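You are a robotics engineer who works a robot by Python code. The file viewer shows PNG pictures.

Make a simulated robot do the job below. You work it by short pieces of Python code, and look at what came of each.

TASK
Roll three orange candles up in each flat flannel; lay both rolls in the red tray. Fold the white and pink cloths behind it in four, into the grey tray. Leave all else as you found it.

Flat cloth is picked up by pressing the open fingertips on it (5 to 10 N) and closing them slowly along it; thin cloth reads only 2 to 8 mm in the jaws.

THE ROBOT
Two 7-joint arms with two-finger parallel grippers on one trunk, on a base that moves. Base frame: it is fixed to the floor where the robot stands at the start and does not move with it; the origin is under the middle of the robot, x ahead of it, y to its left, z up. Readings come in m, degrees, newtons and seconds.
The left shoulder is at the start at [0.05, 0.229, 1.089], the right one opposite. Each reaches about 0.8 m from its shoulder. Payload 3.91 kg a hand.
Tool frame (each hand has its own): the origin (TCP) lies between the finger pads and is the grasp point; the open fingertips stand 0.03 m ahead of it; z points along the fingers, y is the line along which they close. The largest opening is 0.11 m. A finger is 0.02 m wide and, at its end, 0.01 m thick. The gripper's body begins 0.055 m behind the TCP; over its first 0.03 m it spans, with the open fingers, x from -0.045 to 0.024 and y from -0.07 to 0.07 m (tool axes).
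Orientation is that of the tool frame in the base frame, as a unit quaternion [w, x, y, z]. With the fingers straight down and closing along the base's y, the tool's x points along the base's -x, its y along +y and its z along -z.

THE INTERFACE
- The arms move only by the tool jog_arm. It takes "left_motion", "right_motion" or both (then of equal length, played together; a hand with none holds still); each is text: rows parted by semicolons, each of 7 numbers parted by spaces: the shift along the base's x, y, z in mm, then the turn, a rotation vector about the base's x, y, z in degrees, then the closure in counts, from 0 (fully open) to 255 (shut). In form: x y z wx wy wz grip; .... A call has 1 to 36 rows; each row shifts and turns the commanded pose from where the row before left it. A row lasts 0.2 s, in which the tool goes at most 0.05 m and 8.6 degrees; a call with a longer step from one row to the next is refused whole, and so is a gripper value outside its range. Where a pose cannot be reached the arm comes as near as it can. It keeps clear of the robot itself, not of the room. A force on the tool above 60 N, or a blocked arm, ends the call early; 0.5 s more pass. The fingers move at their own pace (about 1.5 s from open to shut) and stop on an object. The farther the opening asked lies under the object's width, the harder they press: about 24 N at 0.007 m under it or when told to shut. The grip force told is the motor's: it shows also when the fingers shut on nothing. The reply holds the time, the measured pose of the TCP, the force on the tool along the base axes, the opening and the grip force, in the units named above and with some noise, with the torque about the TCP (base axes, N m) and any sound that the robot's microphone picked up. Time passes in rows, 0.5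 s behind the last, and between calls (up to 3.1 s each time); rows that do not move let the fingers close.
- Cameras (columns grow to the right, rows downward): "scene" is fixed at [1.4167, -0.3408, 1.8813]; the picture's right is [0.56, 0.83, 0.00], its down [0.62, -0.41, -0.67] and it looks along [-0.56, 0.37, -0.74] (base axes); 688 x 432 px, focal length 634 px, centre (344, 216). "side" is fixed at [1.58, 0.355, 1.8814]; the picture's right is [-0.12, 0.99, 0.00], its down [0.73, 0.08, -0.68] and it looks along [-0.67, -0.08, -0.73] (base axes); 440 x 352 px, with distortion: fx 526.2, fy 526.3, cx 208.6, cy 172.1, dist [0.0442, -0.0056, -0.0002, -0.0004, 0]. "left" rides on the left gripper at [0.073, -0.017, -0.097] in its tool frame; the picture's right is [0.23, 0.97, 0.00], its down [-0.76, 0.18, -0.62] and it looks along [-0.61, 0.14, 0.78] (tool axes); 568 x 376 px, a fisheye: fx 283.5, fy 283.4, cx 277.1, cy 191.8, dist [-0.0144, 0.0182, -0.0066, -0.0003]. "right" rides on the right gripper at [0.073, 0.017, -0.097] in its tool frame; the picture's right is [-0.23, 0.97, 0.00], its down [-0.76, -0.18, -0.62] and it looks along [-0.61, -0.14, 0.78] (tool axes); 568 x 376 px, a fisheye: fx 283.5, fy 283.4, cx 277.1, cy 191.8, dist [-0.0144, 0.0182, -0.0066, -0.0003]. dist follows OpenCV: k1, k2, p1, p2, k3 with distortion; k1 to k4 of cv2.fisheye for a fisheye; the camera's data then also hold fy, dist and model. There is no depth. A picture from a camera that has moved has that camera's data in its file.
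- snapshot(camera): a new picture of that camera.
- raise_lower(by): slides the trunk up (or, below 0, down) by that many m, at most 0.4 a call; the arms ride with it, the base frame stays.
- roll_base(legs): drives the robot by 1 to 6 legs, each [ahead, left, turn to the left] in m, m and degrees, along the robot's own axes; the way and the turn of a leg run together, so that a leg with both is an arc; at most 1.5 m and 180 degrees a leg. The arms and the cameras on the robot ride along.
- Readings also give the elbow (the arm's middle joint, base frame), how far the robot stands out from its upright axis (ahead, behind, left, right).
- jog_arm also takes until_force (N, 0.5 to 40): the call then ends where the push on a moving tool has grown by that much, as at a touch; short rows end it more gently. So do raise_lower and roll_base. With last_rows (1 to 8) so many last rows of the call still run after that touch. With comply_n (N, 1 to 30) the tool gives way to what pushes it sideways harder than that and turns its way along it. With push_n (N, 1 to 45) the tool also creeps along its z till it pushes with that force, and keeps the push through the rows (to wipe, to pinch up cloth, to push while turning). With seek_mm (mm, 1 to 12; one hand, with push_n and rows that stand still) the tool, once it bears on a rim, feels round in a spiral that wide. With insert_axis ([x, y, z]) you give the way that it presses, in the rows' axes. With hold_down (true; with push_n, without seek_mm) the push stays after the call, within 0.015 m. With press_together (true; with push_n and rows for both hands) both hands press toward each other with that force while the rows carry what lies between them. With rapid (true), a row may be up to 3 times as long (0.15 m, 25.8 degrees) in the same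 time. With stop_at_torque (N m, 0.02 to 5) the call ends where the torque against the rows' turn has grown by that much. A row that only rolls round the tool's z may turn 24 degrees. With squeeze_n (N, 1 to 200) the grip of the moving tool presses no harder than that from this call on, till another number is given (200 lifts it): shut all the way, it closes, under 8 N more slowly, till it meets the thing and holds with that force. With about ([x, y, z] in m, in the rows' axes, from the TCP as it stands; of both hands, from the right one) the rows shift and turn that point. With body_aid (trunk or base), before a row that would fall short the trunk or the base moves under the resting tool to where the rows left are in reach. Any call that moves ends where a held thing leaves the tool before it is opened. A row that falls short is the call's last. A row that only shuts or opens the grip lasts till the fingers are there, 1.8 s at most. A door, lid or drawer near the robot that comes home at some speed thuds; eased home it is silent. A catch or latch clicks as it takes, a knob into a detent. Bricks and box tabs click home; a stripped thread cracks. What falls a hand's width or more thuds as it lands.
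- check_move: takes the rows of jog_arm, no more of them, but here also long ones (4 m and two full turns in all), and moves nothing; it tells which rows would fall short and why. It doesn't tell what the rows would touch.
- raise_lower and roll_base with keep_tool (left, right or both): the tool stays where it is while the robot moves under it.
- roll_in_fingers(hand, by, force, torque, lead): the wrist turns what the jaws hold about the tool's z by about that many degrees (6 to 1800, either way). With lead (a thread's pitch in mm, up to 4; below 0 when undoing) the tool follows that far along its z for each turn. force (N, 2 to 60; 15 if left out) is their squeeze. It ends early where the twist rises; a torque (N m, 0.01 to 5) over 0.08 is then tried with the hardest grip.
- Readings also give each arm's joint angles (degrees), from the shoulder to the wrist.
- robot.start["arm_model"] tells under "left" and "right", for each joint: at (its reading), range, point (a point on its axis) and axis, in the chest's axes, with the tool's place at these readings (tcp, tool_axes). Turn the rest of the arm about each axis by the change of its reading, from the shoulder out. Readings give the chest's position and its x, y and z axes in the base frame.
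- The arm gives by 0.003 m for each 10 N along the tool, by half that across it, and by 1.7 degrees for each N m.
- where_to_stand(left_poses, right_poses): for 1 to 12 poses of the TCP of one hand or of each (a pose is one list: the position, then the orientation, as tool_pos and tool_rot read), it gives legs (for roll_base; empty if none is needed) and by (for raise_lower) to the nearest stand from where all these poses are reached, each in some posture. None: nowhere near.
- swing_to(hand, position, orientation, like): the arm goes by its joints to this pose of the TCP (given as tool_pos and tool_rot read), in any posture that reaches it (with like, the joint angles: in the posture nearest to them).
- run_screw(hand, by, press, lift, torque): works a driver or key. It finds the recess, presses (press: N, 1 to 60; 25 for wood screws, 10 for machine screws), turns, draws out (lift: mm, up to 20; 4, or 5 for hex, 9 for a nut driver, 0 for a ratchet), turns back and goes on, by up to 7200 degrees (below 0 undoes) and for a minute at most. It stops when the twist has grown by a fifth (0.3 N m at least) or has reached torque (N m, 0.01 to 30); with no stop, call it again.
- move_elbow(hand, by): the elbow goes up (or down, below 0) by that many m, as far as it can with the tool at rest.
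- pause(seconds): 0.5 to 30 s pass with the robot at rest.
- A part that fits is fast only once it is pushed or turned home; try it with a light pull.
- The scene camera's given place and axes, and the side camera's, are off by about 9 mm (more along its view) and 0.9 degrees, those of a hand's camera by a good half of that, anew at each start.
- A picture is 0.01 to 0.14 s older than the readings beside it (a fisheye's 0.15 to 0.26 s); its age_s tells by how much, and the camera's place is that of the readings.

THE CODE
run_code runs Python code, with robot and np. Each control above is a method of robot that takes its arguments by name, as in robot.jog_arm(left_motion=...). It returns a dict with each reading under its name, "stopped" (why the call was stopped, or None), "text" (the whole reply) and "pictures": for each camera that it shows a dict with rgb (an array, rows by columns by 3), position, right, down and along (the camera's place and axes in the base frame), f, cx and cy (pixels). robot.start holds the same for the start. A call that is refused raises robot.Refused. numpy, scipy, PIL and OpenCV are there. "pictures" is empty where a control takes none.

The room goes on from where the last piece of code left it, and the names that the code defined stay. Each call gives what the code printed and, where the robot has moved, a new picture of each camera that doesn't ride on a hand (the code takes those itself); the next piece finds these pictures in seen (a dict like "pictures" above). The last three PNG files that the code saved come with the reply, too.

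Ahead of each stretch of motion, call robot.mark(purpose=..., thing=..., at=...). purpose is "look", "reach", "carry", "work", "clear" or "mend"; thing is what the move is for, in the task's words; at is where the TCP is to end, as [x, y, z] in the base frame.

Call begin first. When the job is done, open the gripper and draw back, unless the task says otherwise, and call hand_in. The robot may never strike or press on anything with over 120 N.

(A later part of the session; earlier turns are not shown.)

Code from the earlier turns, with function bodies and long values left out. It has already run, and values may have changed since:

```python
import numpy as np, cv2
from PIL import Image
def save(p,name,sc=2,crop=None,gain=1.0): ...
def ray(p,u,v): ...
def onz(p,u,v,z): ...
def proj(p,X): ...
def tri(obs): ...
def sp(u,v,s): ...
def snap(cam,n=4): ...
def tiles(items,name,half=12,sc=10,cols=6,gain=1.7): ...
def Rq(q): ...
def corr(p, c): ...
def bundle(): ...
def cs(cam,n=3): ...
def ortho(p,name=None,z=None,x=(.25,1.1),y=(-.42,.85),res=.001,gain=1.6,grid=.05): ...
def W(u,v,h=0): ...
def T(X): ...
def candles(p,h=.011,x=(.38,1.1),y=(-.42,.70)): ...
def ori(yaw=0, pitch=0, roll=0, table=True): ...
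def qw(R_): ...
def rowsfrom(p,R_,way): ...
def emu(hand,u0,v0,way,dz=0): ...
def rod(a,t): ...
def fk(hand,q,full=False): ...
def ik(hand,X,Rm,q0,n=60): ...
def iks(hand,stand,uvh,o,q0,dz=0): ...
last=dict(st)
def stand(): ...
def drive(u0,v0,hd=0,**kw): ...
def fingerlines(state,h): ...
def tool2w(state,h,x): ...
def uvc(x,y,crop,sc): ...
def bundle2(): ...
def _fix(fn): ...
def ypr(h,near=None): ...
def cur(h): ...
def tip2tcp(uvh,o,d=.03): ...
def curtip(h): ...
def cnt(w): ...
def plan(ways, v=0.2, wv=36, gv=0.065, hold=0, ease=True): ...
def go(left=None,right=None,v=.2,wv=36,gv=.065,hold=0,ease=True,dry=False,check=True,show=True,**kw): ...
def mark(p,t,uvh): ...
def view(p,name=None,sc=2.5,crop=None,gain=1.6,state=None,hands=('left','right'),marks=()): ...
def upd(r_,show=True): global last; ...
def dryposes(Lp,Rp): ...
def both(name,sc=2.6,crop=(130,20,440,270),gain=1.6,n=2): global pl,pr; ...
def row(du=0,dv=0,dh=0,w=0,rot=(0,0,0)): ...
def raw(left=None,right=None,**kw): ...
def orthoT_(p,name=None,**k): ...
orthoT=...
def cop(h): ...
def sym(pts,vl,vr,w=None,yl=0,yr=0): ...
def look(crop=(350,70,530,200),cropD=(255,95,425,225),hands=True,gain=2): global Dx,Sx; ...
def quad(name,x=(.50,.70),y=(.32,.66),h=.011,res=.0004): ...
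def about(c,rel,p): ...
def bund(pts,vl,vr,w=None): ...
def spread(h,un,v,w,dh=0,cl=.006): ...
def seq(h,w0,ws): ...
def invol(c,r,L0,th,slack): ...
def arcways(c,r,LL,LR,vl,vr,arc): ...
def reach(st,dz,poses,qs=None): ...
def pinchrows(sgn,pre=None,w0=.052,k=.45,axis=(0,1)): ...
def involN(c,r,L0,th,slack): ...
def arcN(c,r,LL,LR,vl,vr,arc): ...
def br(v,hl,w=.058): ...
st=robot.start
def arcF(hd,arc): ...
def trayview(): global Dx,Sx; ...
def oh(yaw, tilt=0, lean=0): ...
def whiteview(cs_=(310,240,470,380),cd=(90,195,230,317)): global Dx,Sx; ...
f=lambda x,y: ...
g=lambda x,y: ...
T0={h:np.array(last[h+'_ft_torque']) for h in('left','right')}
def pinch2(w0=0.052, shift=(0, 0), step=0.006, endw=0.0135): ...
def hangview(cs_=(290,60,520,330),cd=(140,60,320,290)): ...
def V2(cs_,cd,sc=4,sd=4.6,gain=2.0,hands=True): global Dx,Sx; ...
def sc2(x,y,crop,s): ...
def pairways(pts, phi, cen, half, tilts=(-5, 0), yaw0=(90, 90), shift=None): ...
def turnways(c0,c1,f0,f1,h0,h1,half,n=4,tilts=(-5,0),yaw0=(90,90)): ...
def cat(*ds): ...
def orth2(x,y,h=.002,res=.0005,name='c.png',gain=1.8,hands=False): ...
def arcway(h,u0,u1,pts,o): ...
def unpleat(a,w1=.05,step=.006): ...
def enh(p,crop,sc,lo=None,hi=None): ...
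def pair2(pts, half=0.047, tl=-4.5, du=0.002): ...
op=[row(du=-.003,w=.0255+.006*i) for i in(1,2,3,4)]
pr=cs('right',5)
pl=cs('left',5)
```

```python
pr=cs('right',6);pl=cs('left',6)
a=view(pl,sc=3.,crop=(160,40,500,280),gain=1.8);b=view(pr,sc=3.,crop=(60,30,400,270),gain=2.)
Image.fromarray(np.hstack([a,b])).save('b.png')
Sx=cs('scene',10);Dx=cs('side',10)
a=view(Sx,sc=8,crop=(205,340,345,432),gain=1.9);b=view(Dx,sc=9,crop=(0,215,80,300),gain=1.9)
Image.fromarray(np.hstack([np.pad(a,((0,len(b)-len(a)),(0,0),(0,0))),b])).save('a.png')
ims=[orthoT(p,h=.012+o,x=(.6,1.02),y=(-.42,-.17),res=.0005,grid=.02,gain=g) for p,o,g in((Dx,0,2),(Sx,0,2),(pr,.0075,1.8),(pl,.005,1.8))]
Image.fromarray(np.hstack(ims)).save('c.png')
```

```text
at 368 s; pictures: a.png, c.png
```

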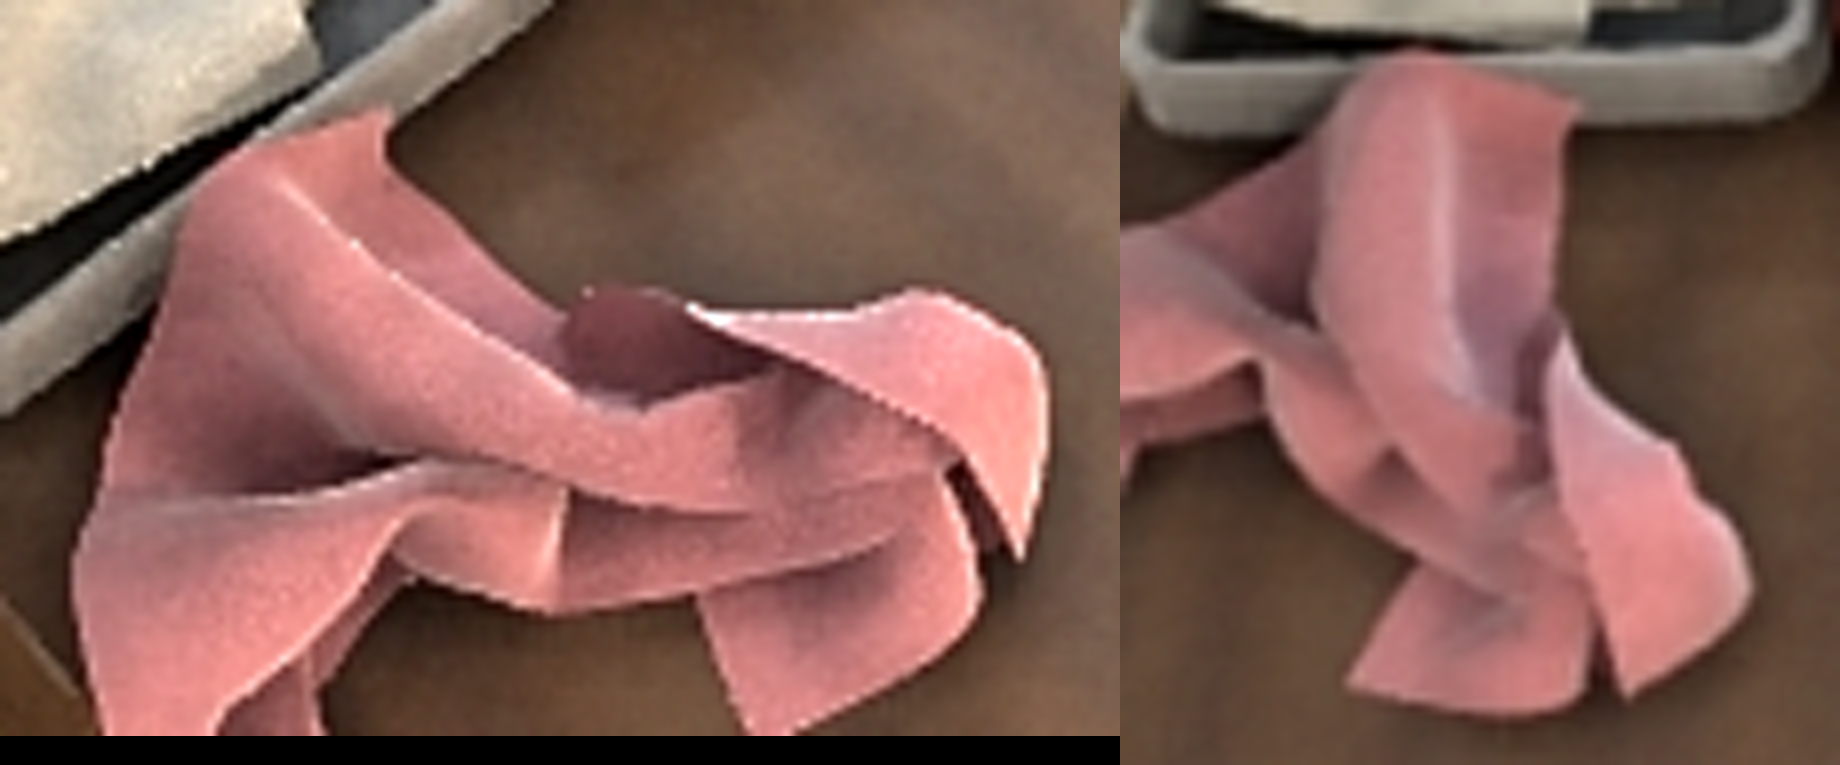

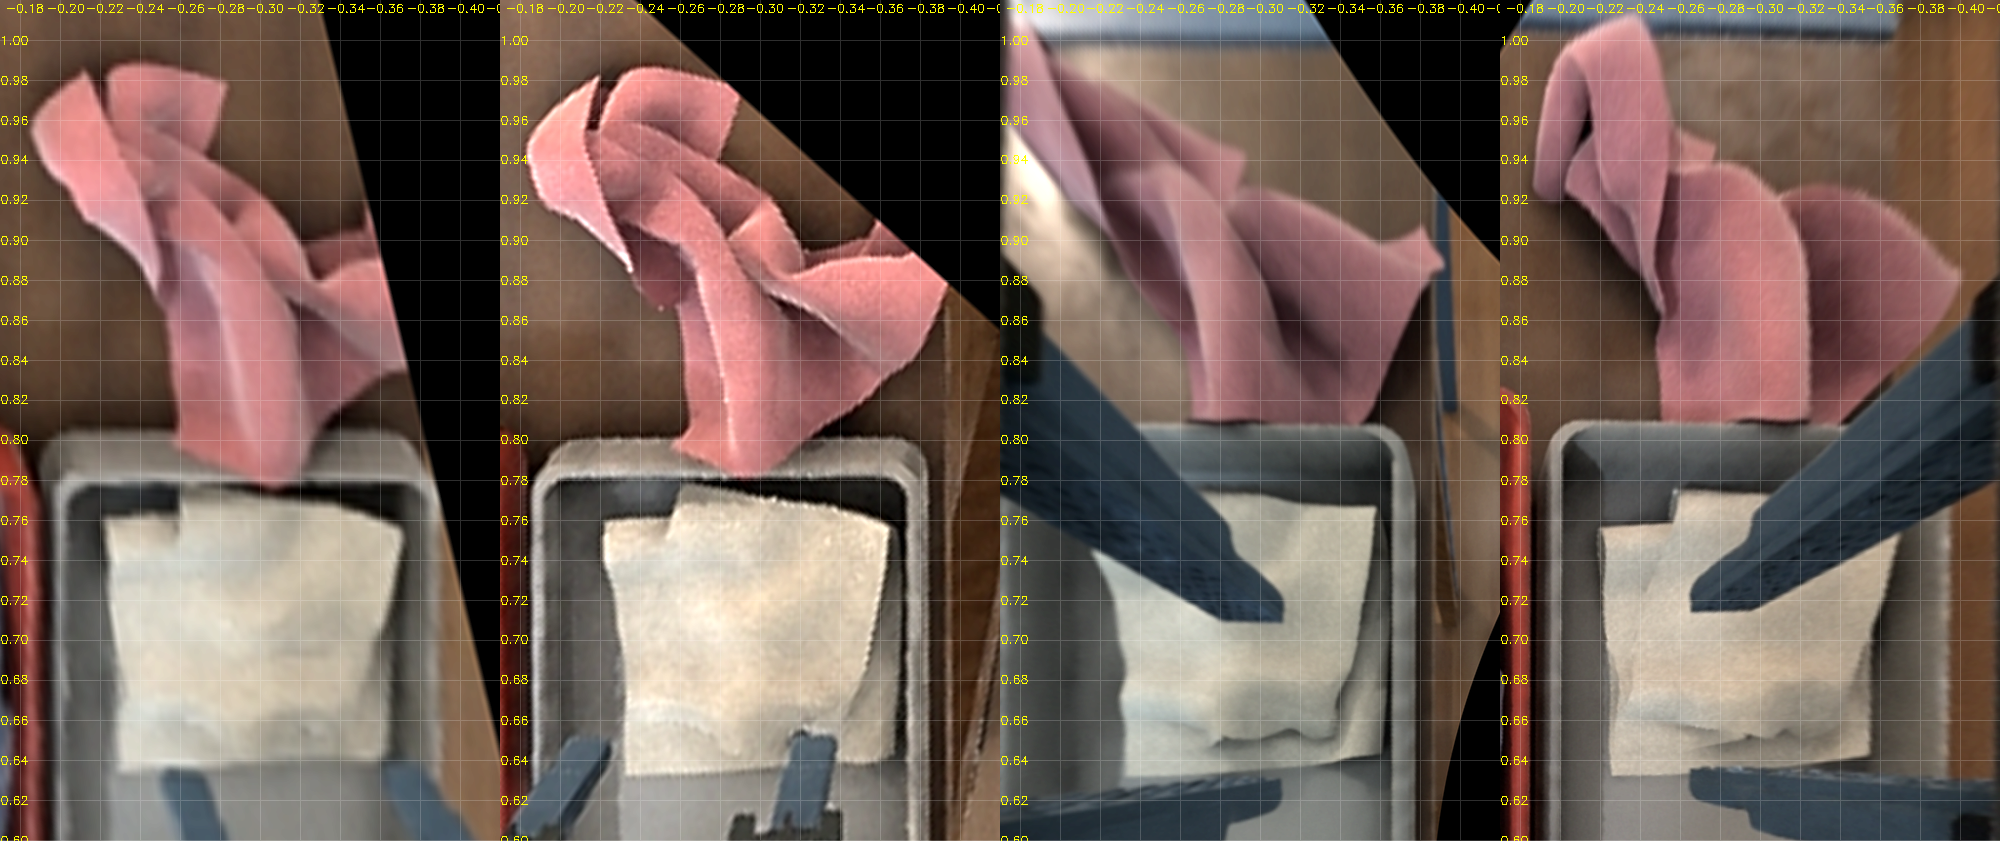

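View /tmp/b.png

```text
The path /tmp/b.png does not exist. Please provide a valid path.
```

```python
import os; print(os.getcwd())
a=view(pl,sc=3.,crop=(160,40,500,280),gain=1.8);b=view(pr,sc=3.,crop=(40,30,380,270),gain=2.)
Image.fromarray(np.vstack([a,b])).save('d.png')
```

```text
/workdir/runs/start0
at 368 s; pictures: d.png
```

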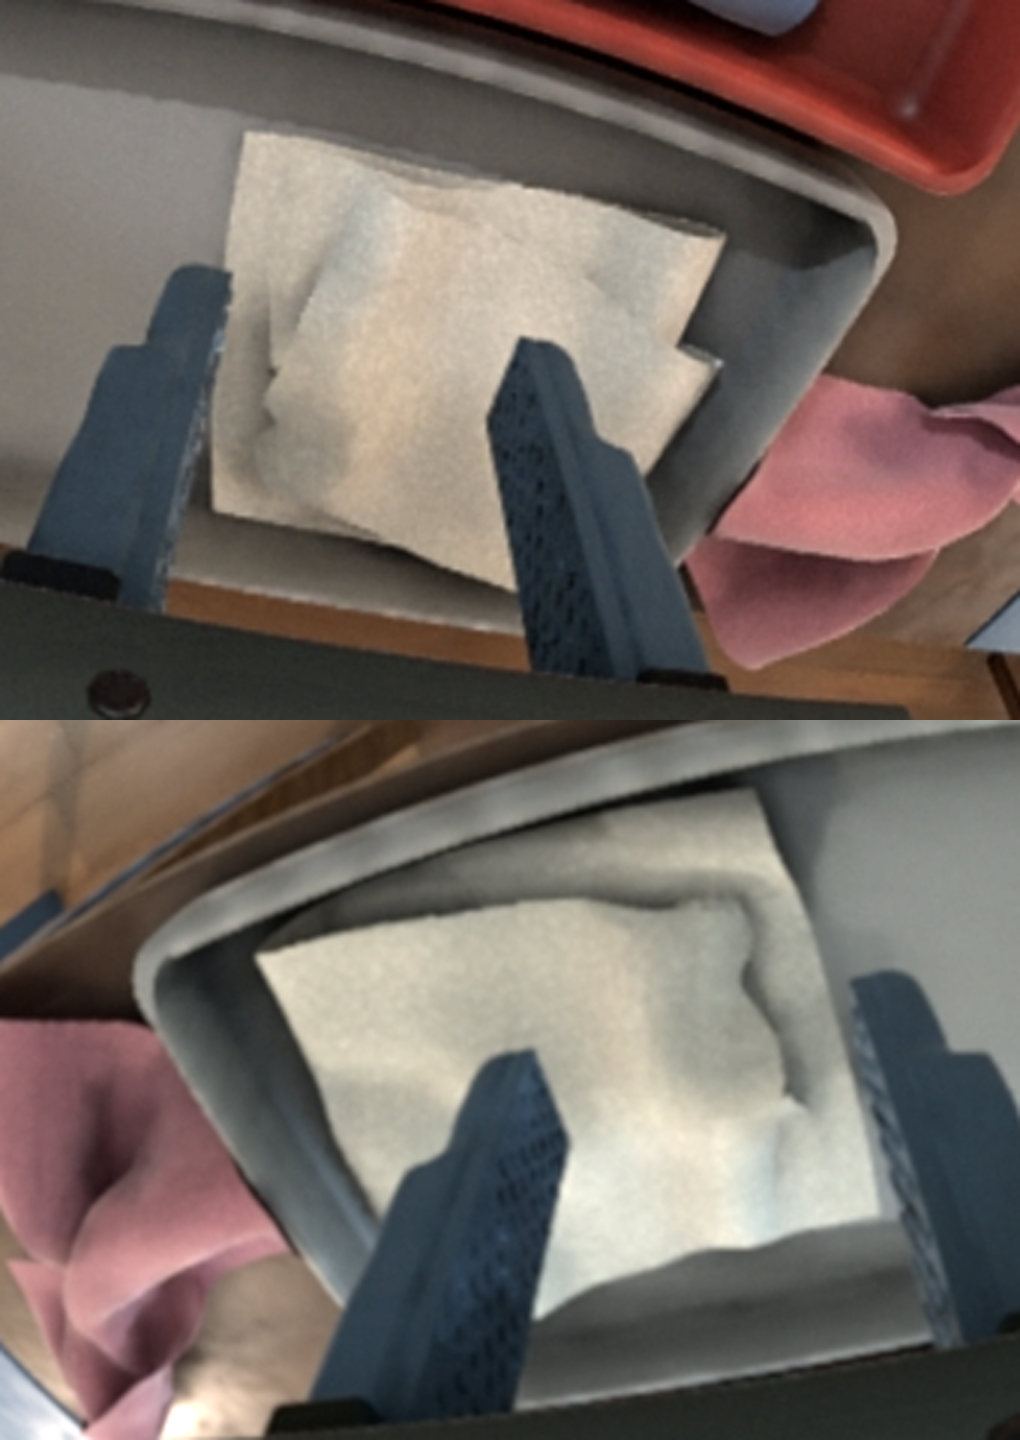

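```python
def t2(a,b):
    X,e=tri([(Sx,*sc2(*a,(205,340),8)),(Dx,*sc2(b[0]-1120,b[1],(0,215),9))]); return T(X).round(4),e
for nm,a,b in(('A',(392,108),(1585,103)),('A kink',(385,160),(1567,130)),('hump hem',(235,150),(1415,50)),('edge low',(560,322),(1555,295)),('hem up',(690,305),(1550,365)),('B',(1022,560),(1628,700)),('C',(760,750),(1347,685)),('Cin',(700,595),(1415,570)),('curl',(980,590),(1590,660)),('curl top',(940,470),(1590,580)),('arch',(925,292),(1675,445)),('arch2',(1045,380),(1752,585)),('ridge',(580,400),(1470,395))):
    print(nm,*t2(a,b))
print(st['arm_model']['right']['range'])
a=view(pl,sc=6.,crop=(370,130,540,290),gain=2.);b=view(pr,sc=6.,crop=(10,100,170,260),gain=2.6)
Image.fromarray(np.hstack([a,b])).save('e.png')
```

```text
A [ 0.7977 -0.2553  0.0125] [0.0, 0.0]
A kink [ 0.8017 -0.2619  0.0036] [0.0013, 0.0013]
hump hem [ 0.7963 -0.2957  0.0381] [0.0008, 0.0008]
edge low [ 0.86   -0.2558  0.0034] [0.0038, 0.0038]
hem up [ 0.8961 -0.2417  0.0332] [0.0021, 0.0021]
B [ 0.9783 -0.2154 -0.0003] [0.0001, 0.0001]
C [ 0.9724 -0.2873  0.0006] [0.0004, 0.0004]
Cin [ 0.9385 -0.2758  0.0026] [0.0014, 0.0014]
curl [ 0.9744 -0.2264  0.0048] [0.0046, 0.0046]
curl top [ 0.9592 -0.2227  0.0261] [0.0001, 0.0001]
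arch [ 0.9311 -0.2024  0.0435] [0.0002, 0.0002]
arch2 [ 0.953  -0.1859  0.0109] [0.0003, 0.0003]
ridge [ 0.8883 -0.2691  0.0101] [0.0029, 0.0029]
[[-66.0, 170.0], [-23.0, 147.0], [-147.0, 147.0], [2.0, 144.0], [-164.0, 164.0], [-115.0, 115.0], [-172.0, 172.0]]
at 368 s; pictures: e.png
```

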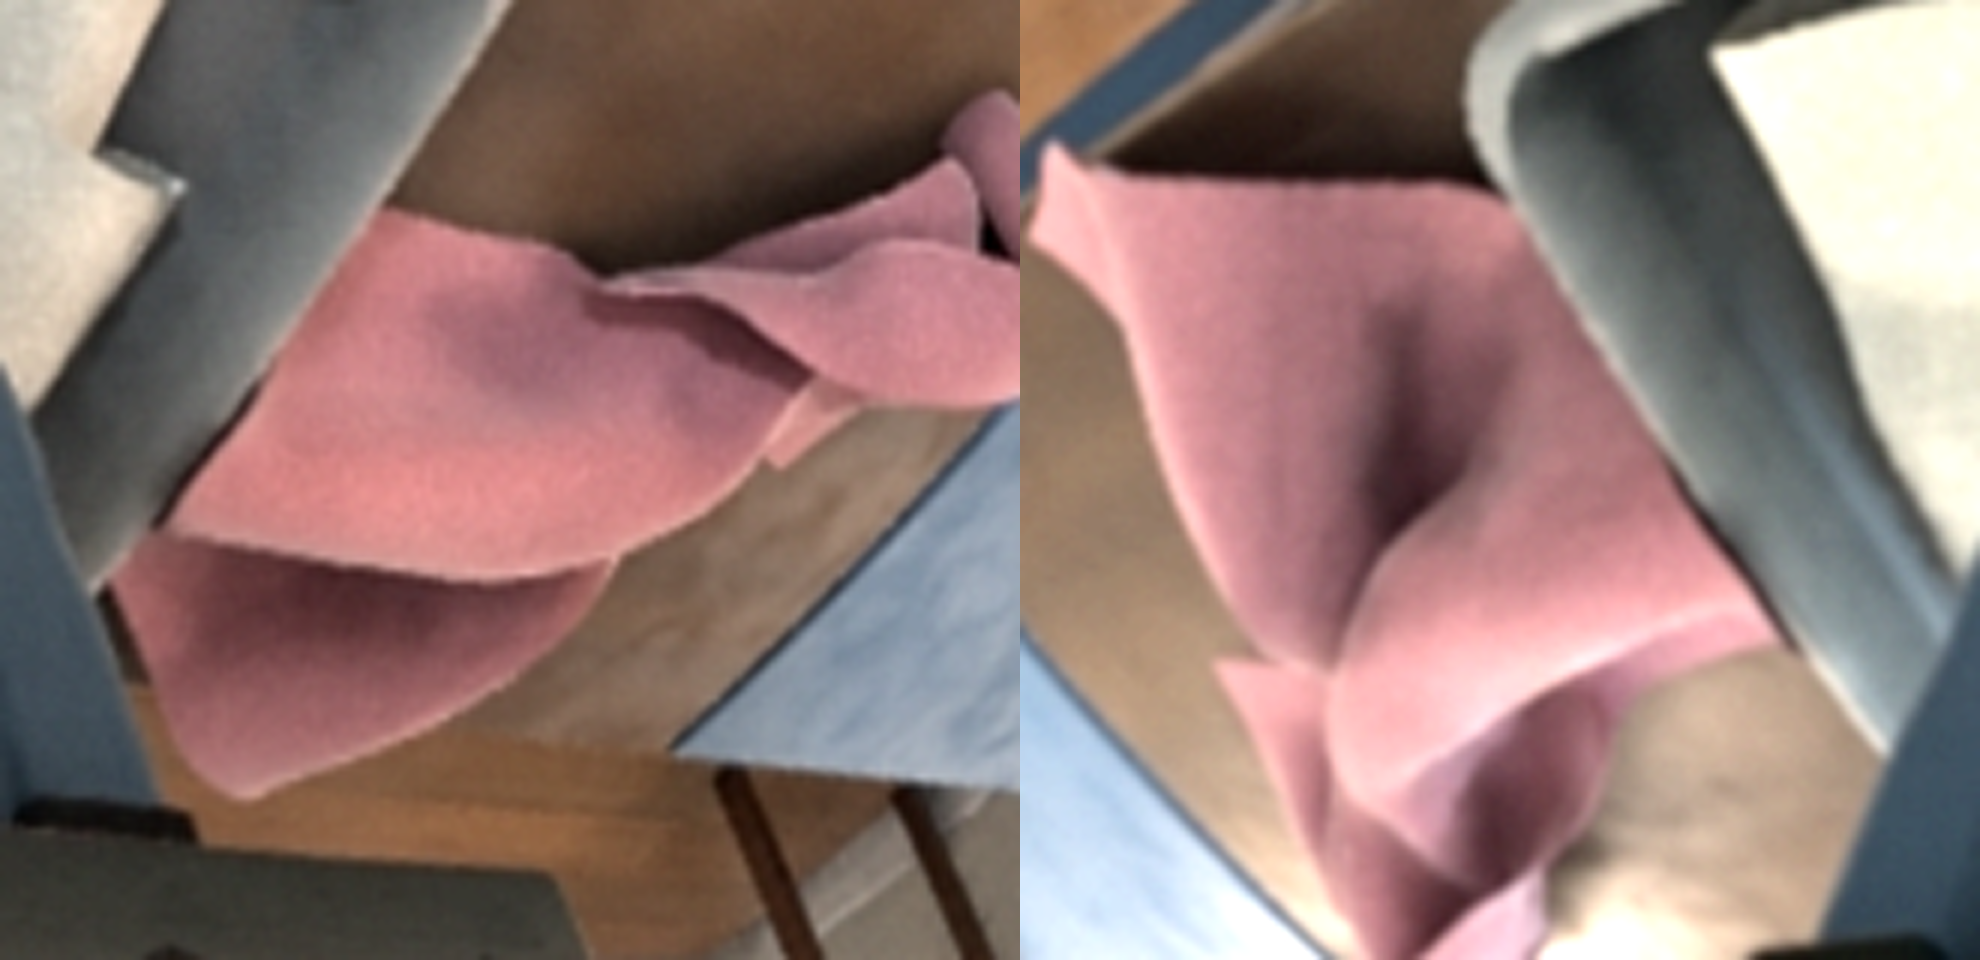

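```python
mark('reach','pink cloth',(0.813,-0.266,0.008))
Lp=[((.67,-.17,.11),oh(-70,-4),None),((.69,-.02,.15),oh(-35,-4),None),((.70,.12,.16),oh(0,-5),.046)]
Rp=[((.69,-.33,.088),oh(75,-4),.04),((.77,-.295,.085),oh(35,-4),.02),((.814,-.265,.05),oh(0,-4,-4),0)]
r=go(left=Lp,right=Rp,v=.16,wv=38,hold=1)
Sx=cs('scene',5);Dx=cs('side',5);pr=cs('right',5)
a=view(Sx,sc=6,crop=(185,310,345,432),gain=1.9);b=view(Dx,sc=7,crop=(0,195,100,300),gain=1.9)
Image.fromarray(np.hstack([a,b[:len(a)]])).save('a.png')
view(pr,'b.png',sc=3.2,crop=(120,30,440,290),gain=1.9,marks=[W(.7977,-.2553,.0125+.007),W(.8017,-.2619,.0036+.007),W(.86,-.2558,.0034+.007)])
Image.fromarray(np.hstack([orthoT(pr,h=hh+.007,x=(.76,.92),y=(-.33,-.20),res=.00025,grid=.01,gain=1.9) for hh in(.002,.028)])).save('c.png')
```

```text
t=371.9 stopped=
  l tip=[0.7    0.1198 0.1599] o=[-0. -5. -0.] F=[0.1 0.4 0.2] w=0.0465 gf=0.1
  r tip=[ 0.8151 -0.2656  0.0493] o=[-0. -4. -4.] F=[-0.5  0.3  0.1] w=0.0000 gf=17.0
   stops so far : 2
at 372 s; pictures: scene, side, a.png, b.png, c.png
```

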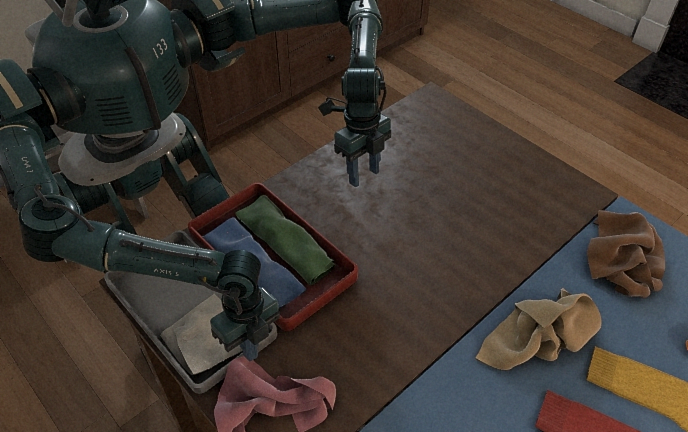

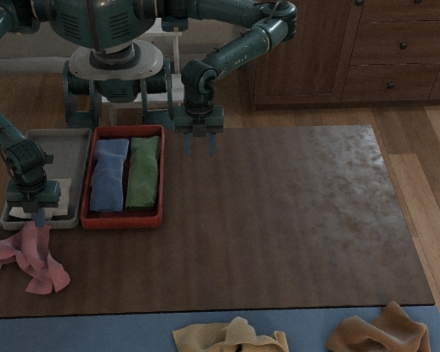

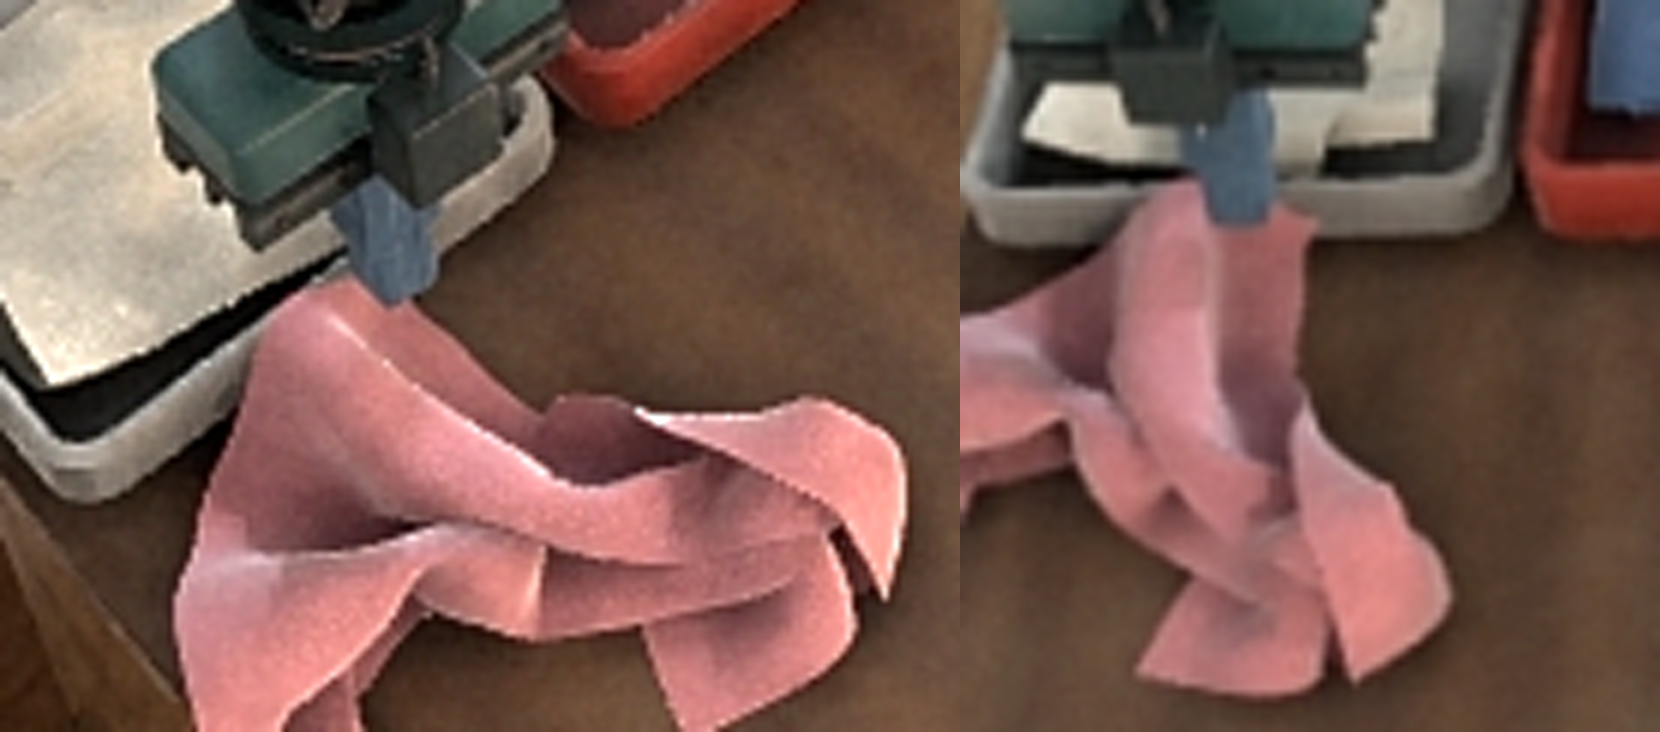

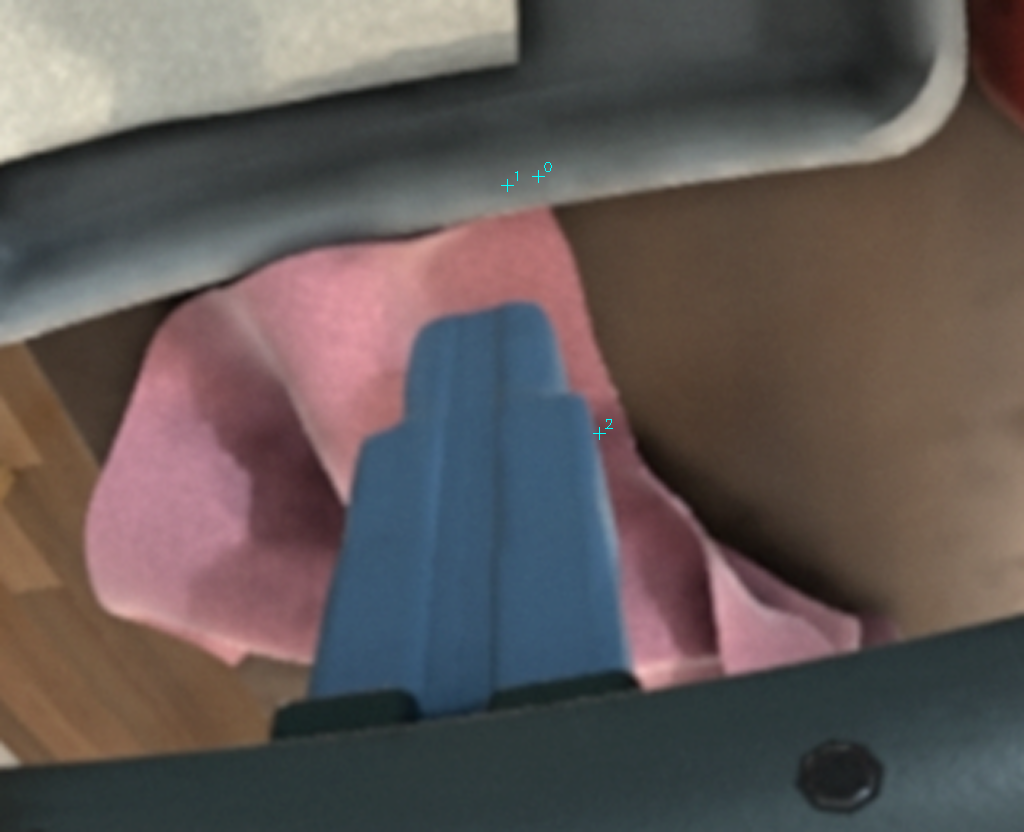

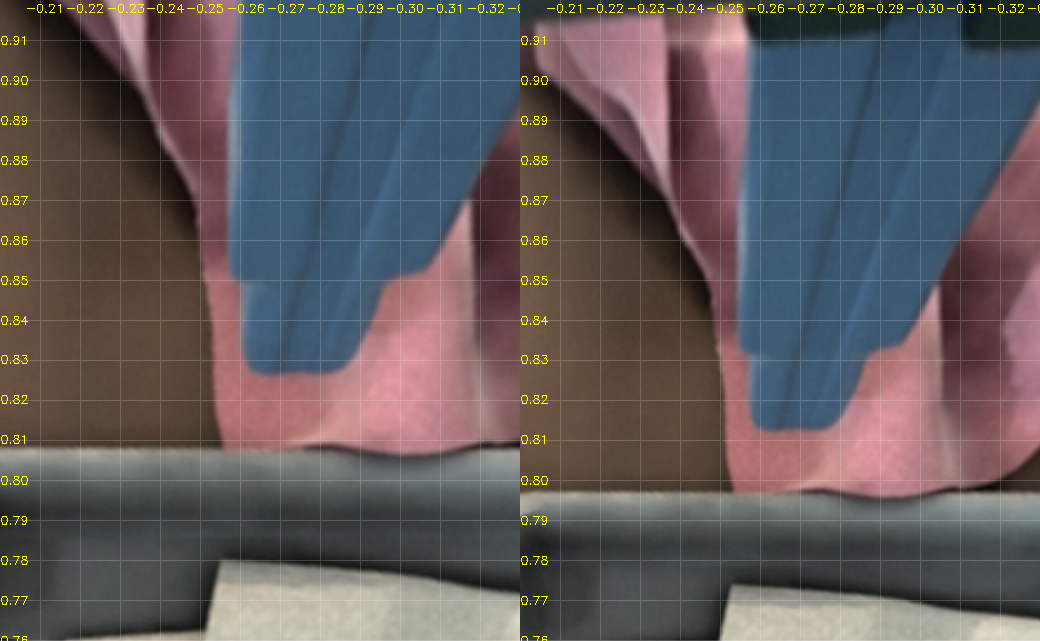

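```python
T0['right']=np.array(last['right_ft_torque'])
r=go(right=[((.814,-.263,.03),oh(0,-3,-4),0),((.8135,-.2635,.012),oh(0,-3,-4),0)],v=.06)
r=raw(right=[row(dh=-.0015),row(dh=-.001),row(),row(),row()],push_n=6)
print(cop('right'))
if abs(last['right_force'][2])>3 and curtip('right')[2]<.012:
    mark('work','pink cloth',(0.833,-0.222,0.008))
    rows=[row(du=.001,dv=.002),row(du=.003,dv=.005),row(du=.004,dv=.007)]
    rows+=[row(du=.002,dv=.002,dh=.0003,w=.0135),row(du=.002,dv=.003,dh=.0002,w=.0135)]+[row(du=.0015,dv=.004,dh=.0002,w=.0135+.0065*i) for i in range(1,6)]
    r=raw(right=rows,push_n=6)
    print(cop('right'))
Sx=cs('scene',5);Dx=cs('side',5);pr=cs('right',5)
a=view(Sx,sc=6,crop=(185,310,345,432),gain=1.9);b=view(Dx,sc=7,crop=(0,195,100,300),gain=1.9)
Image.fromarray(np.hstack([a,b[:len(a)]])).save('a.png')
view(pr,'b.png',sc=3.2,crop=(120,30,440,290),gain=1.9)
```

```text
t=373.3 stopped=
  l tip=[0.7003 0.1193 0.1599] o=[-0. -5. -0.] F=[0.1 0.3 0.1] w=0.0465 gf=0.1
  r tip=[ 0.8133 -0.2633  0.0124] o=[ 0. -3. -4.] F=[-0.5  0.2  0.3] w=0.0000 gf=17.7
   stops so far : 2
t=374.5 stopped=
  l tip=[0.6999 0.1193 0.1601] o=[-0. -5. -0.] F=[-0.3  0.6  0. ] w=0.0465 gf=0.1
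  r tip=[ 0.8135 -0.2635  0.0064] o=[ 0. -3. -4.] F=[-1.3 -0.3  6.1] w=0.0000 gf=17.0
   left_mean force : [-0.08, 0.46, 0.03]
   right_mean force : [-1.21, -0.26, 5.67]
   stops so far : 2
(array([-0.0127,  0.005 ]), array([0.03, 0.12, 0.01]))
t=376.9 stopped=
  l tip=[0.6999 0.1194 0.1603] o=[-0. -5. -0.] F=[-0.1  0.5  0.1] w=0.0465 gf=0.1
  r tip=[ 0.833  -0.2249  0.0079] o=[ 0. -3. -4.] F=[-0.6 -1.5  7.8] w=0.0455 gf=0.0
   stops so far : 2
(array([-0.0146,  0.0261]), array([0.16, 0.14, 0.03]))
at 377 s; pictures: scene, side, a.png, b.png
```

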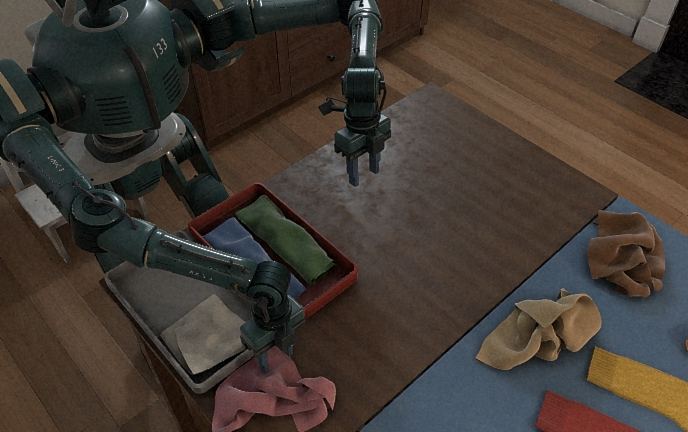

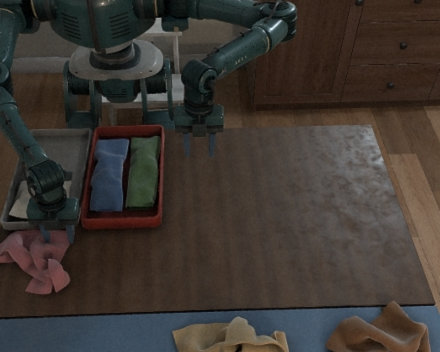

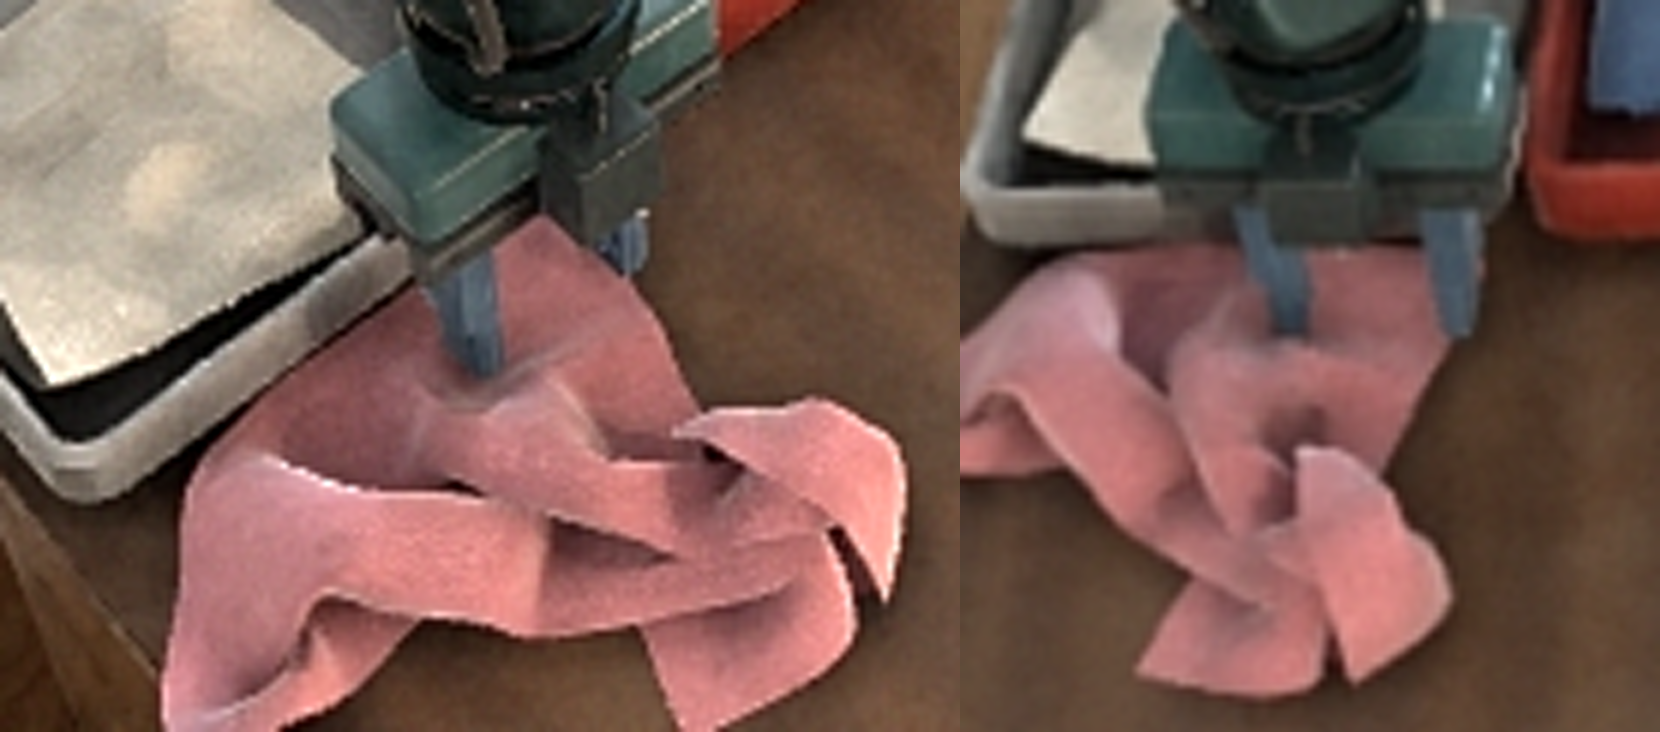

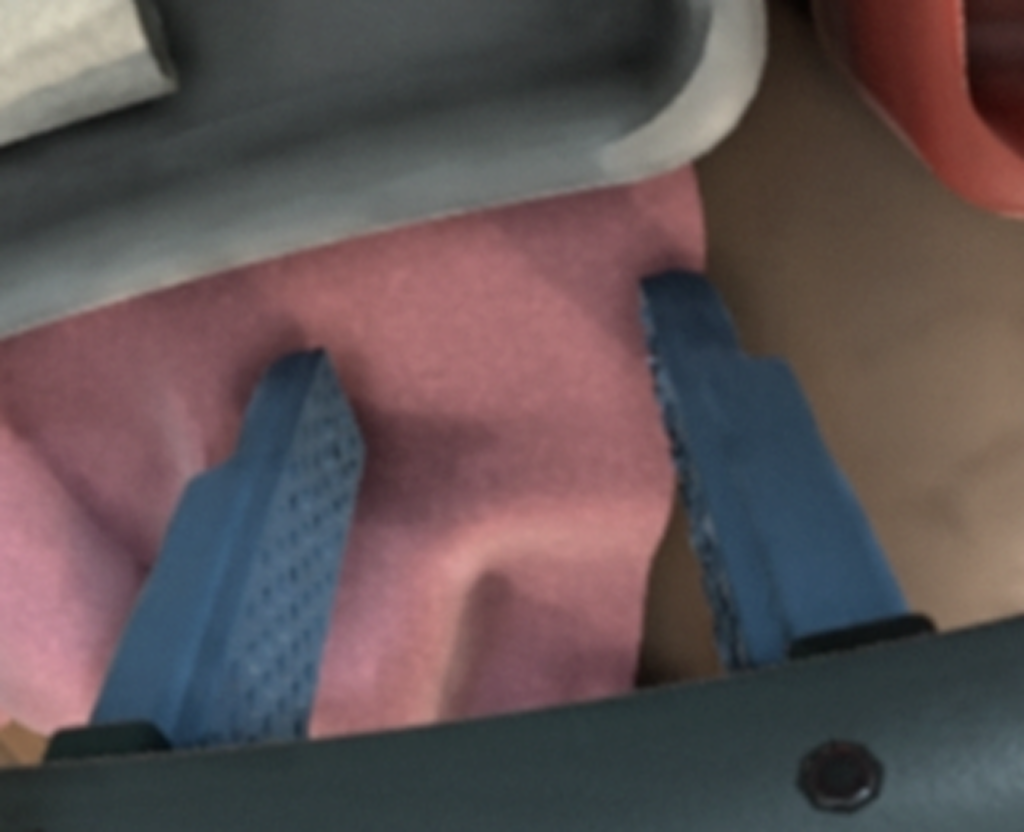

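```python
Image.fromarray(np.hstack([orthoT(p,h=.002+o,x=(.77,.89),y=(-.30,-.17),res=.00025,grid=.01,gain=1.9) for p,o in((Dx,0),(Sx,0),(pr,.005))])).save('c.png')
```

```text
at 377 s; pictures: c.png
```

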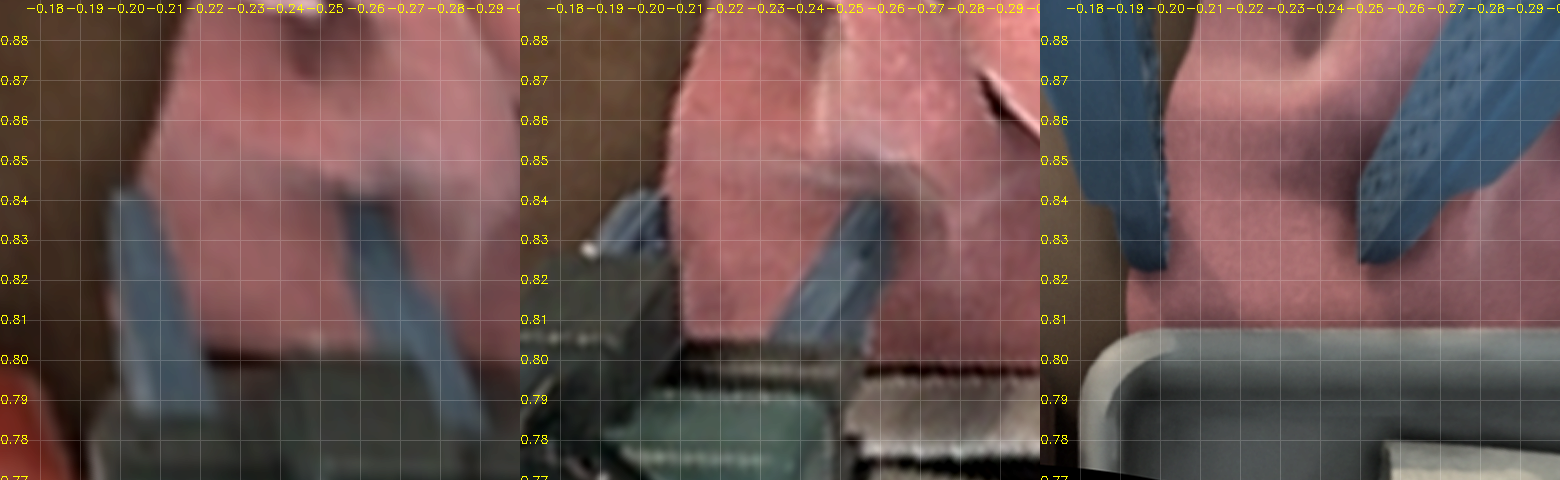

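```python
mark('reach','pink cloth',(0.815,-0.223,0.007))
r=go(right=[((.831,-.2245,.0125),oh(0,-3,-3),None),((.818,-.2235,.012),oh(0,-2,-.5),None),((.8155,-.223,.009),oh(0,-2,.3),None)],v=.04,wv=10)
r=raw(right=[row(dh=-.001,w=.046)]+[row(w=.046)]*4,push_n=8)
print(cop('right'))
pr=cs('right',4)
view(pr,'b.png',sc=3.2,crop=(120,30,440,290),gain=1.9)
```

```text
t=378.2 stopped=
  l tip=[0.7003 0.1193 0.1602] o=[-0. -5. -0.] F=[0.  0.6 0.1] w=0.0465 gf=0.2
  r tip=[ 0.8154 -0.2223  0.0062] o=[ 0. -2.  0.] F=[-0.5  0.1  1.6] w=0.0461 gf=0.0
   stops so far : 2
t=379.3 stopped=
  l tip=[0.6999 0.1193 0.1602] o=[-0. -5. -0.] F=[0.  0.7 0. ] w=0.0465 gf=0.1
  r tip=[ 0.8154 -0.2222  0.006 ] o=[ 0. -2.  0.] F=[-0.8 -0.9  7.4] w=0.0459 gf=0.1
   left_mean force : [-0.05, 0.67, 0.05]
   right_mean force : [-0.87, -0.98, 7.53]
   stops so far : 2
(array([-0.0159,  0.0183]), array([0.11, 0.15, 0.02]))
at 379 s; pictures: scene, side, b.png
```

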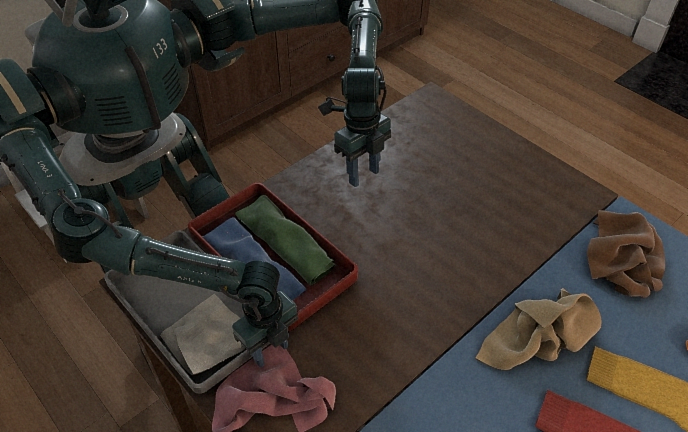

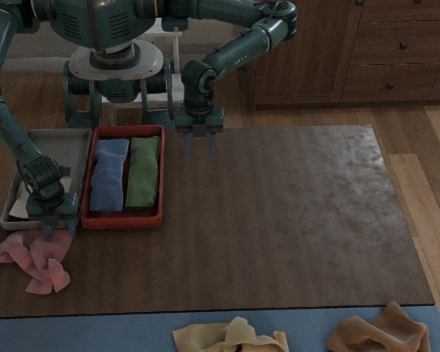

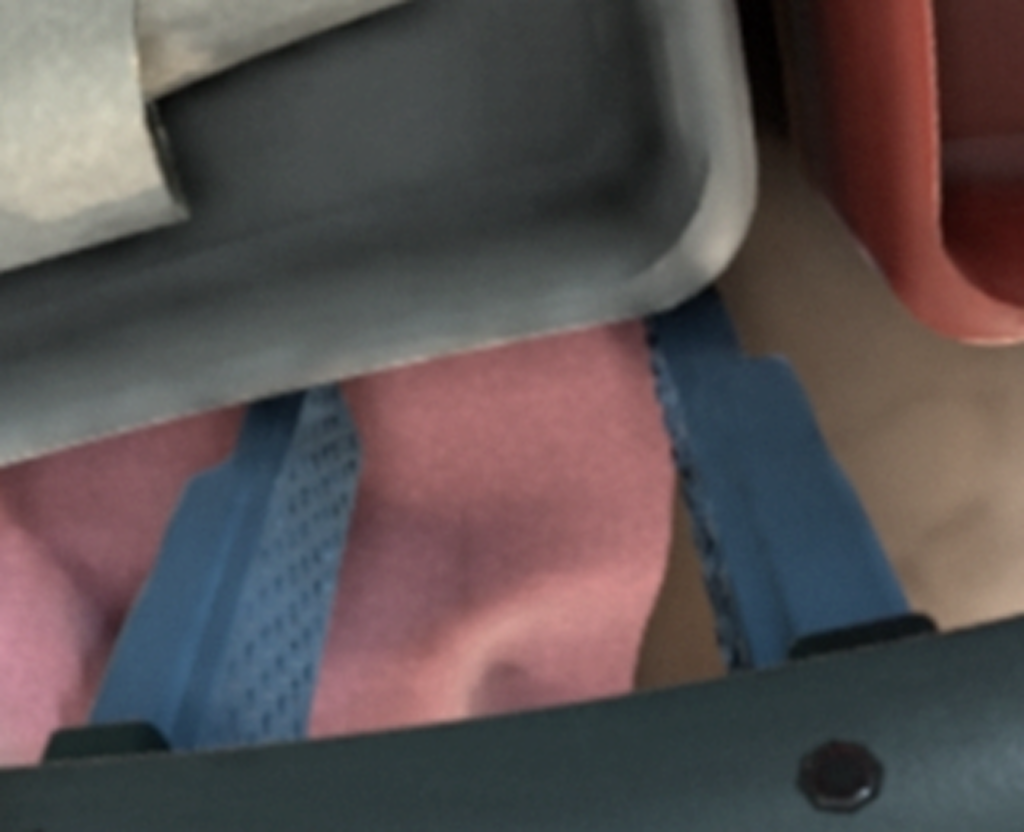

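```python
mark('work','pink cloth',(0.815,-0.24,0.007))
r=raw(right=[row(w=.046,rot=(.25,0,0))]*2+pinch2(.046,shift=(0,-.42)),push_n=8)
if last['right_gripper_force']<15: r=raw(right=[row(dh=.001),row(dh=.001),row(dh=.0007),row(dh=.0003)])
Sx=cs('scene',5);Dx=cs('side',5);pr=cs('right',5)
a=view(Sx,sc=6,crop=(185,310,345,432),gain=1.9);b=view(Dx,sc=7,crop=(0,195,100,300),gain=1.9)
Image.fromarray(np.hstack([a,b[:len(a)]])).save('a.png')
view(pr,'b.png',sc=3.2,crop=(120,30,440,290),gain=1.9)
```

```text
t=381.7 stopped=
  l tip=[0.6998 0.1195 0.1602] o=[-0. -5. -0.] F=[-0.1  0.6  0. ] w=0.0465 gf=0.1
  r tip=[ 0.8158 -0.2388  0.0061] o=[-0. -2.  1.] F=[-0.5  2.8  9. ] w=0.0021 gf=24.5
   left_mean force : [-0.13, 0.54, 0.07]
   right_mean force : [-0.86, 2.15, 7.96]
   stops so far : 2
at 382 s; pictures: scene, side, a.png, b.png
```

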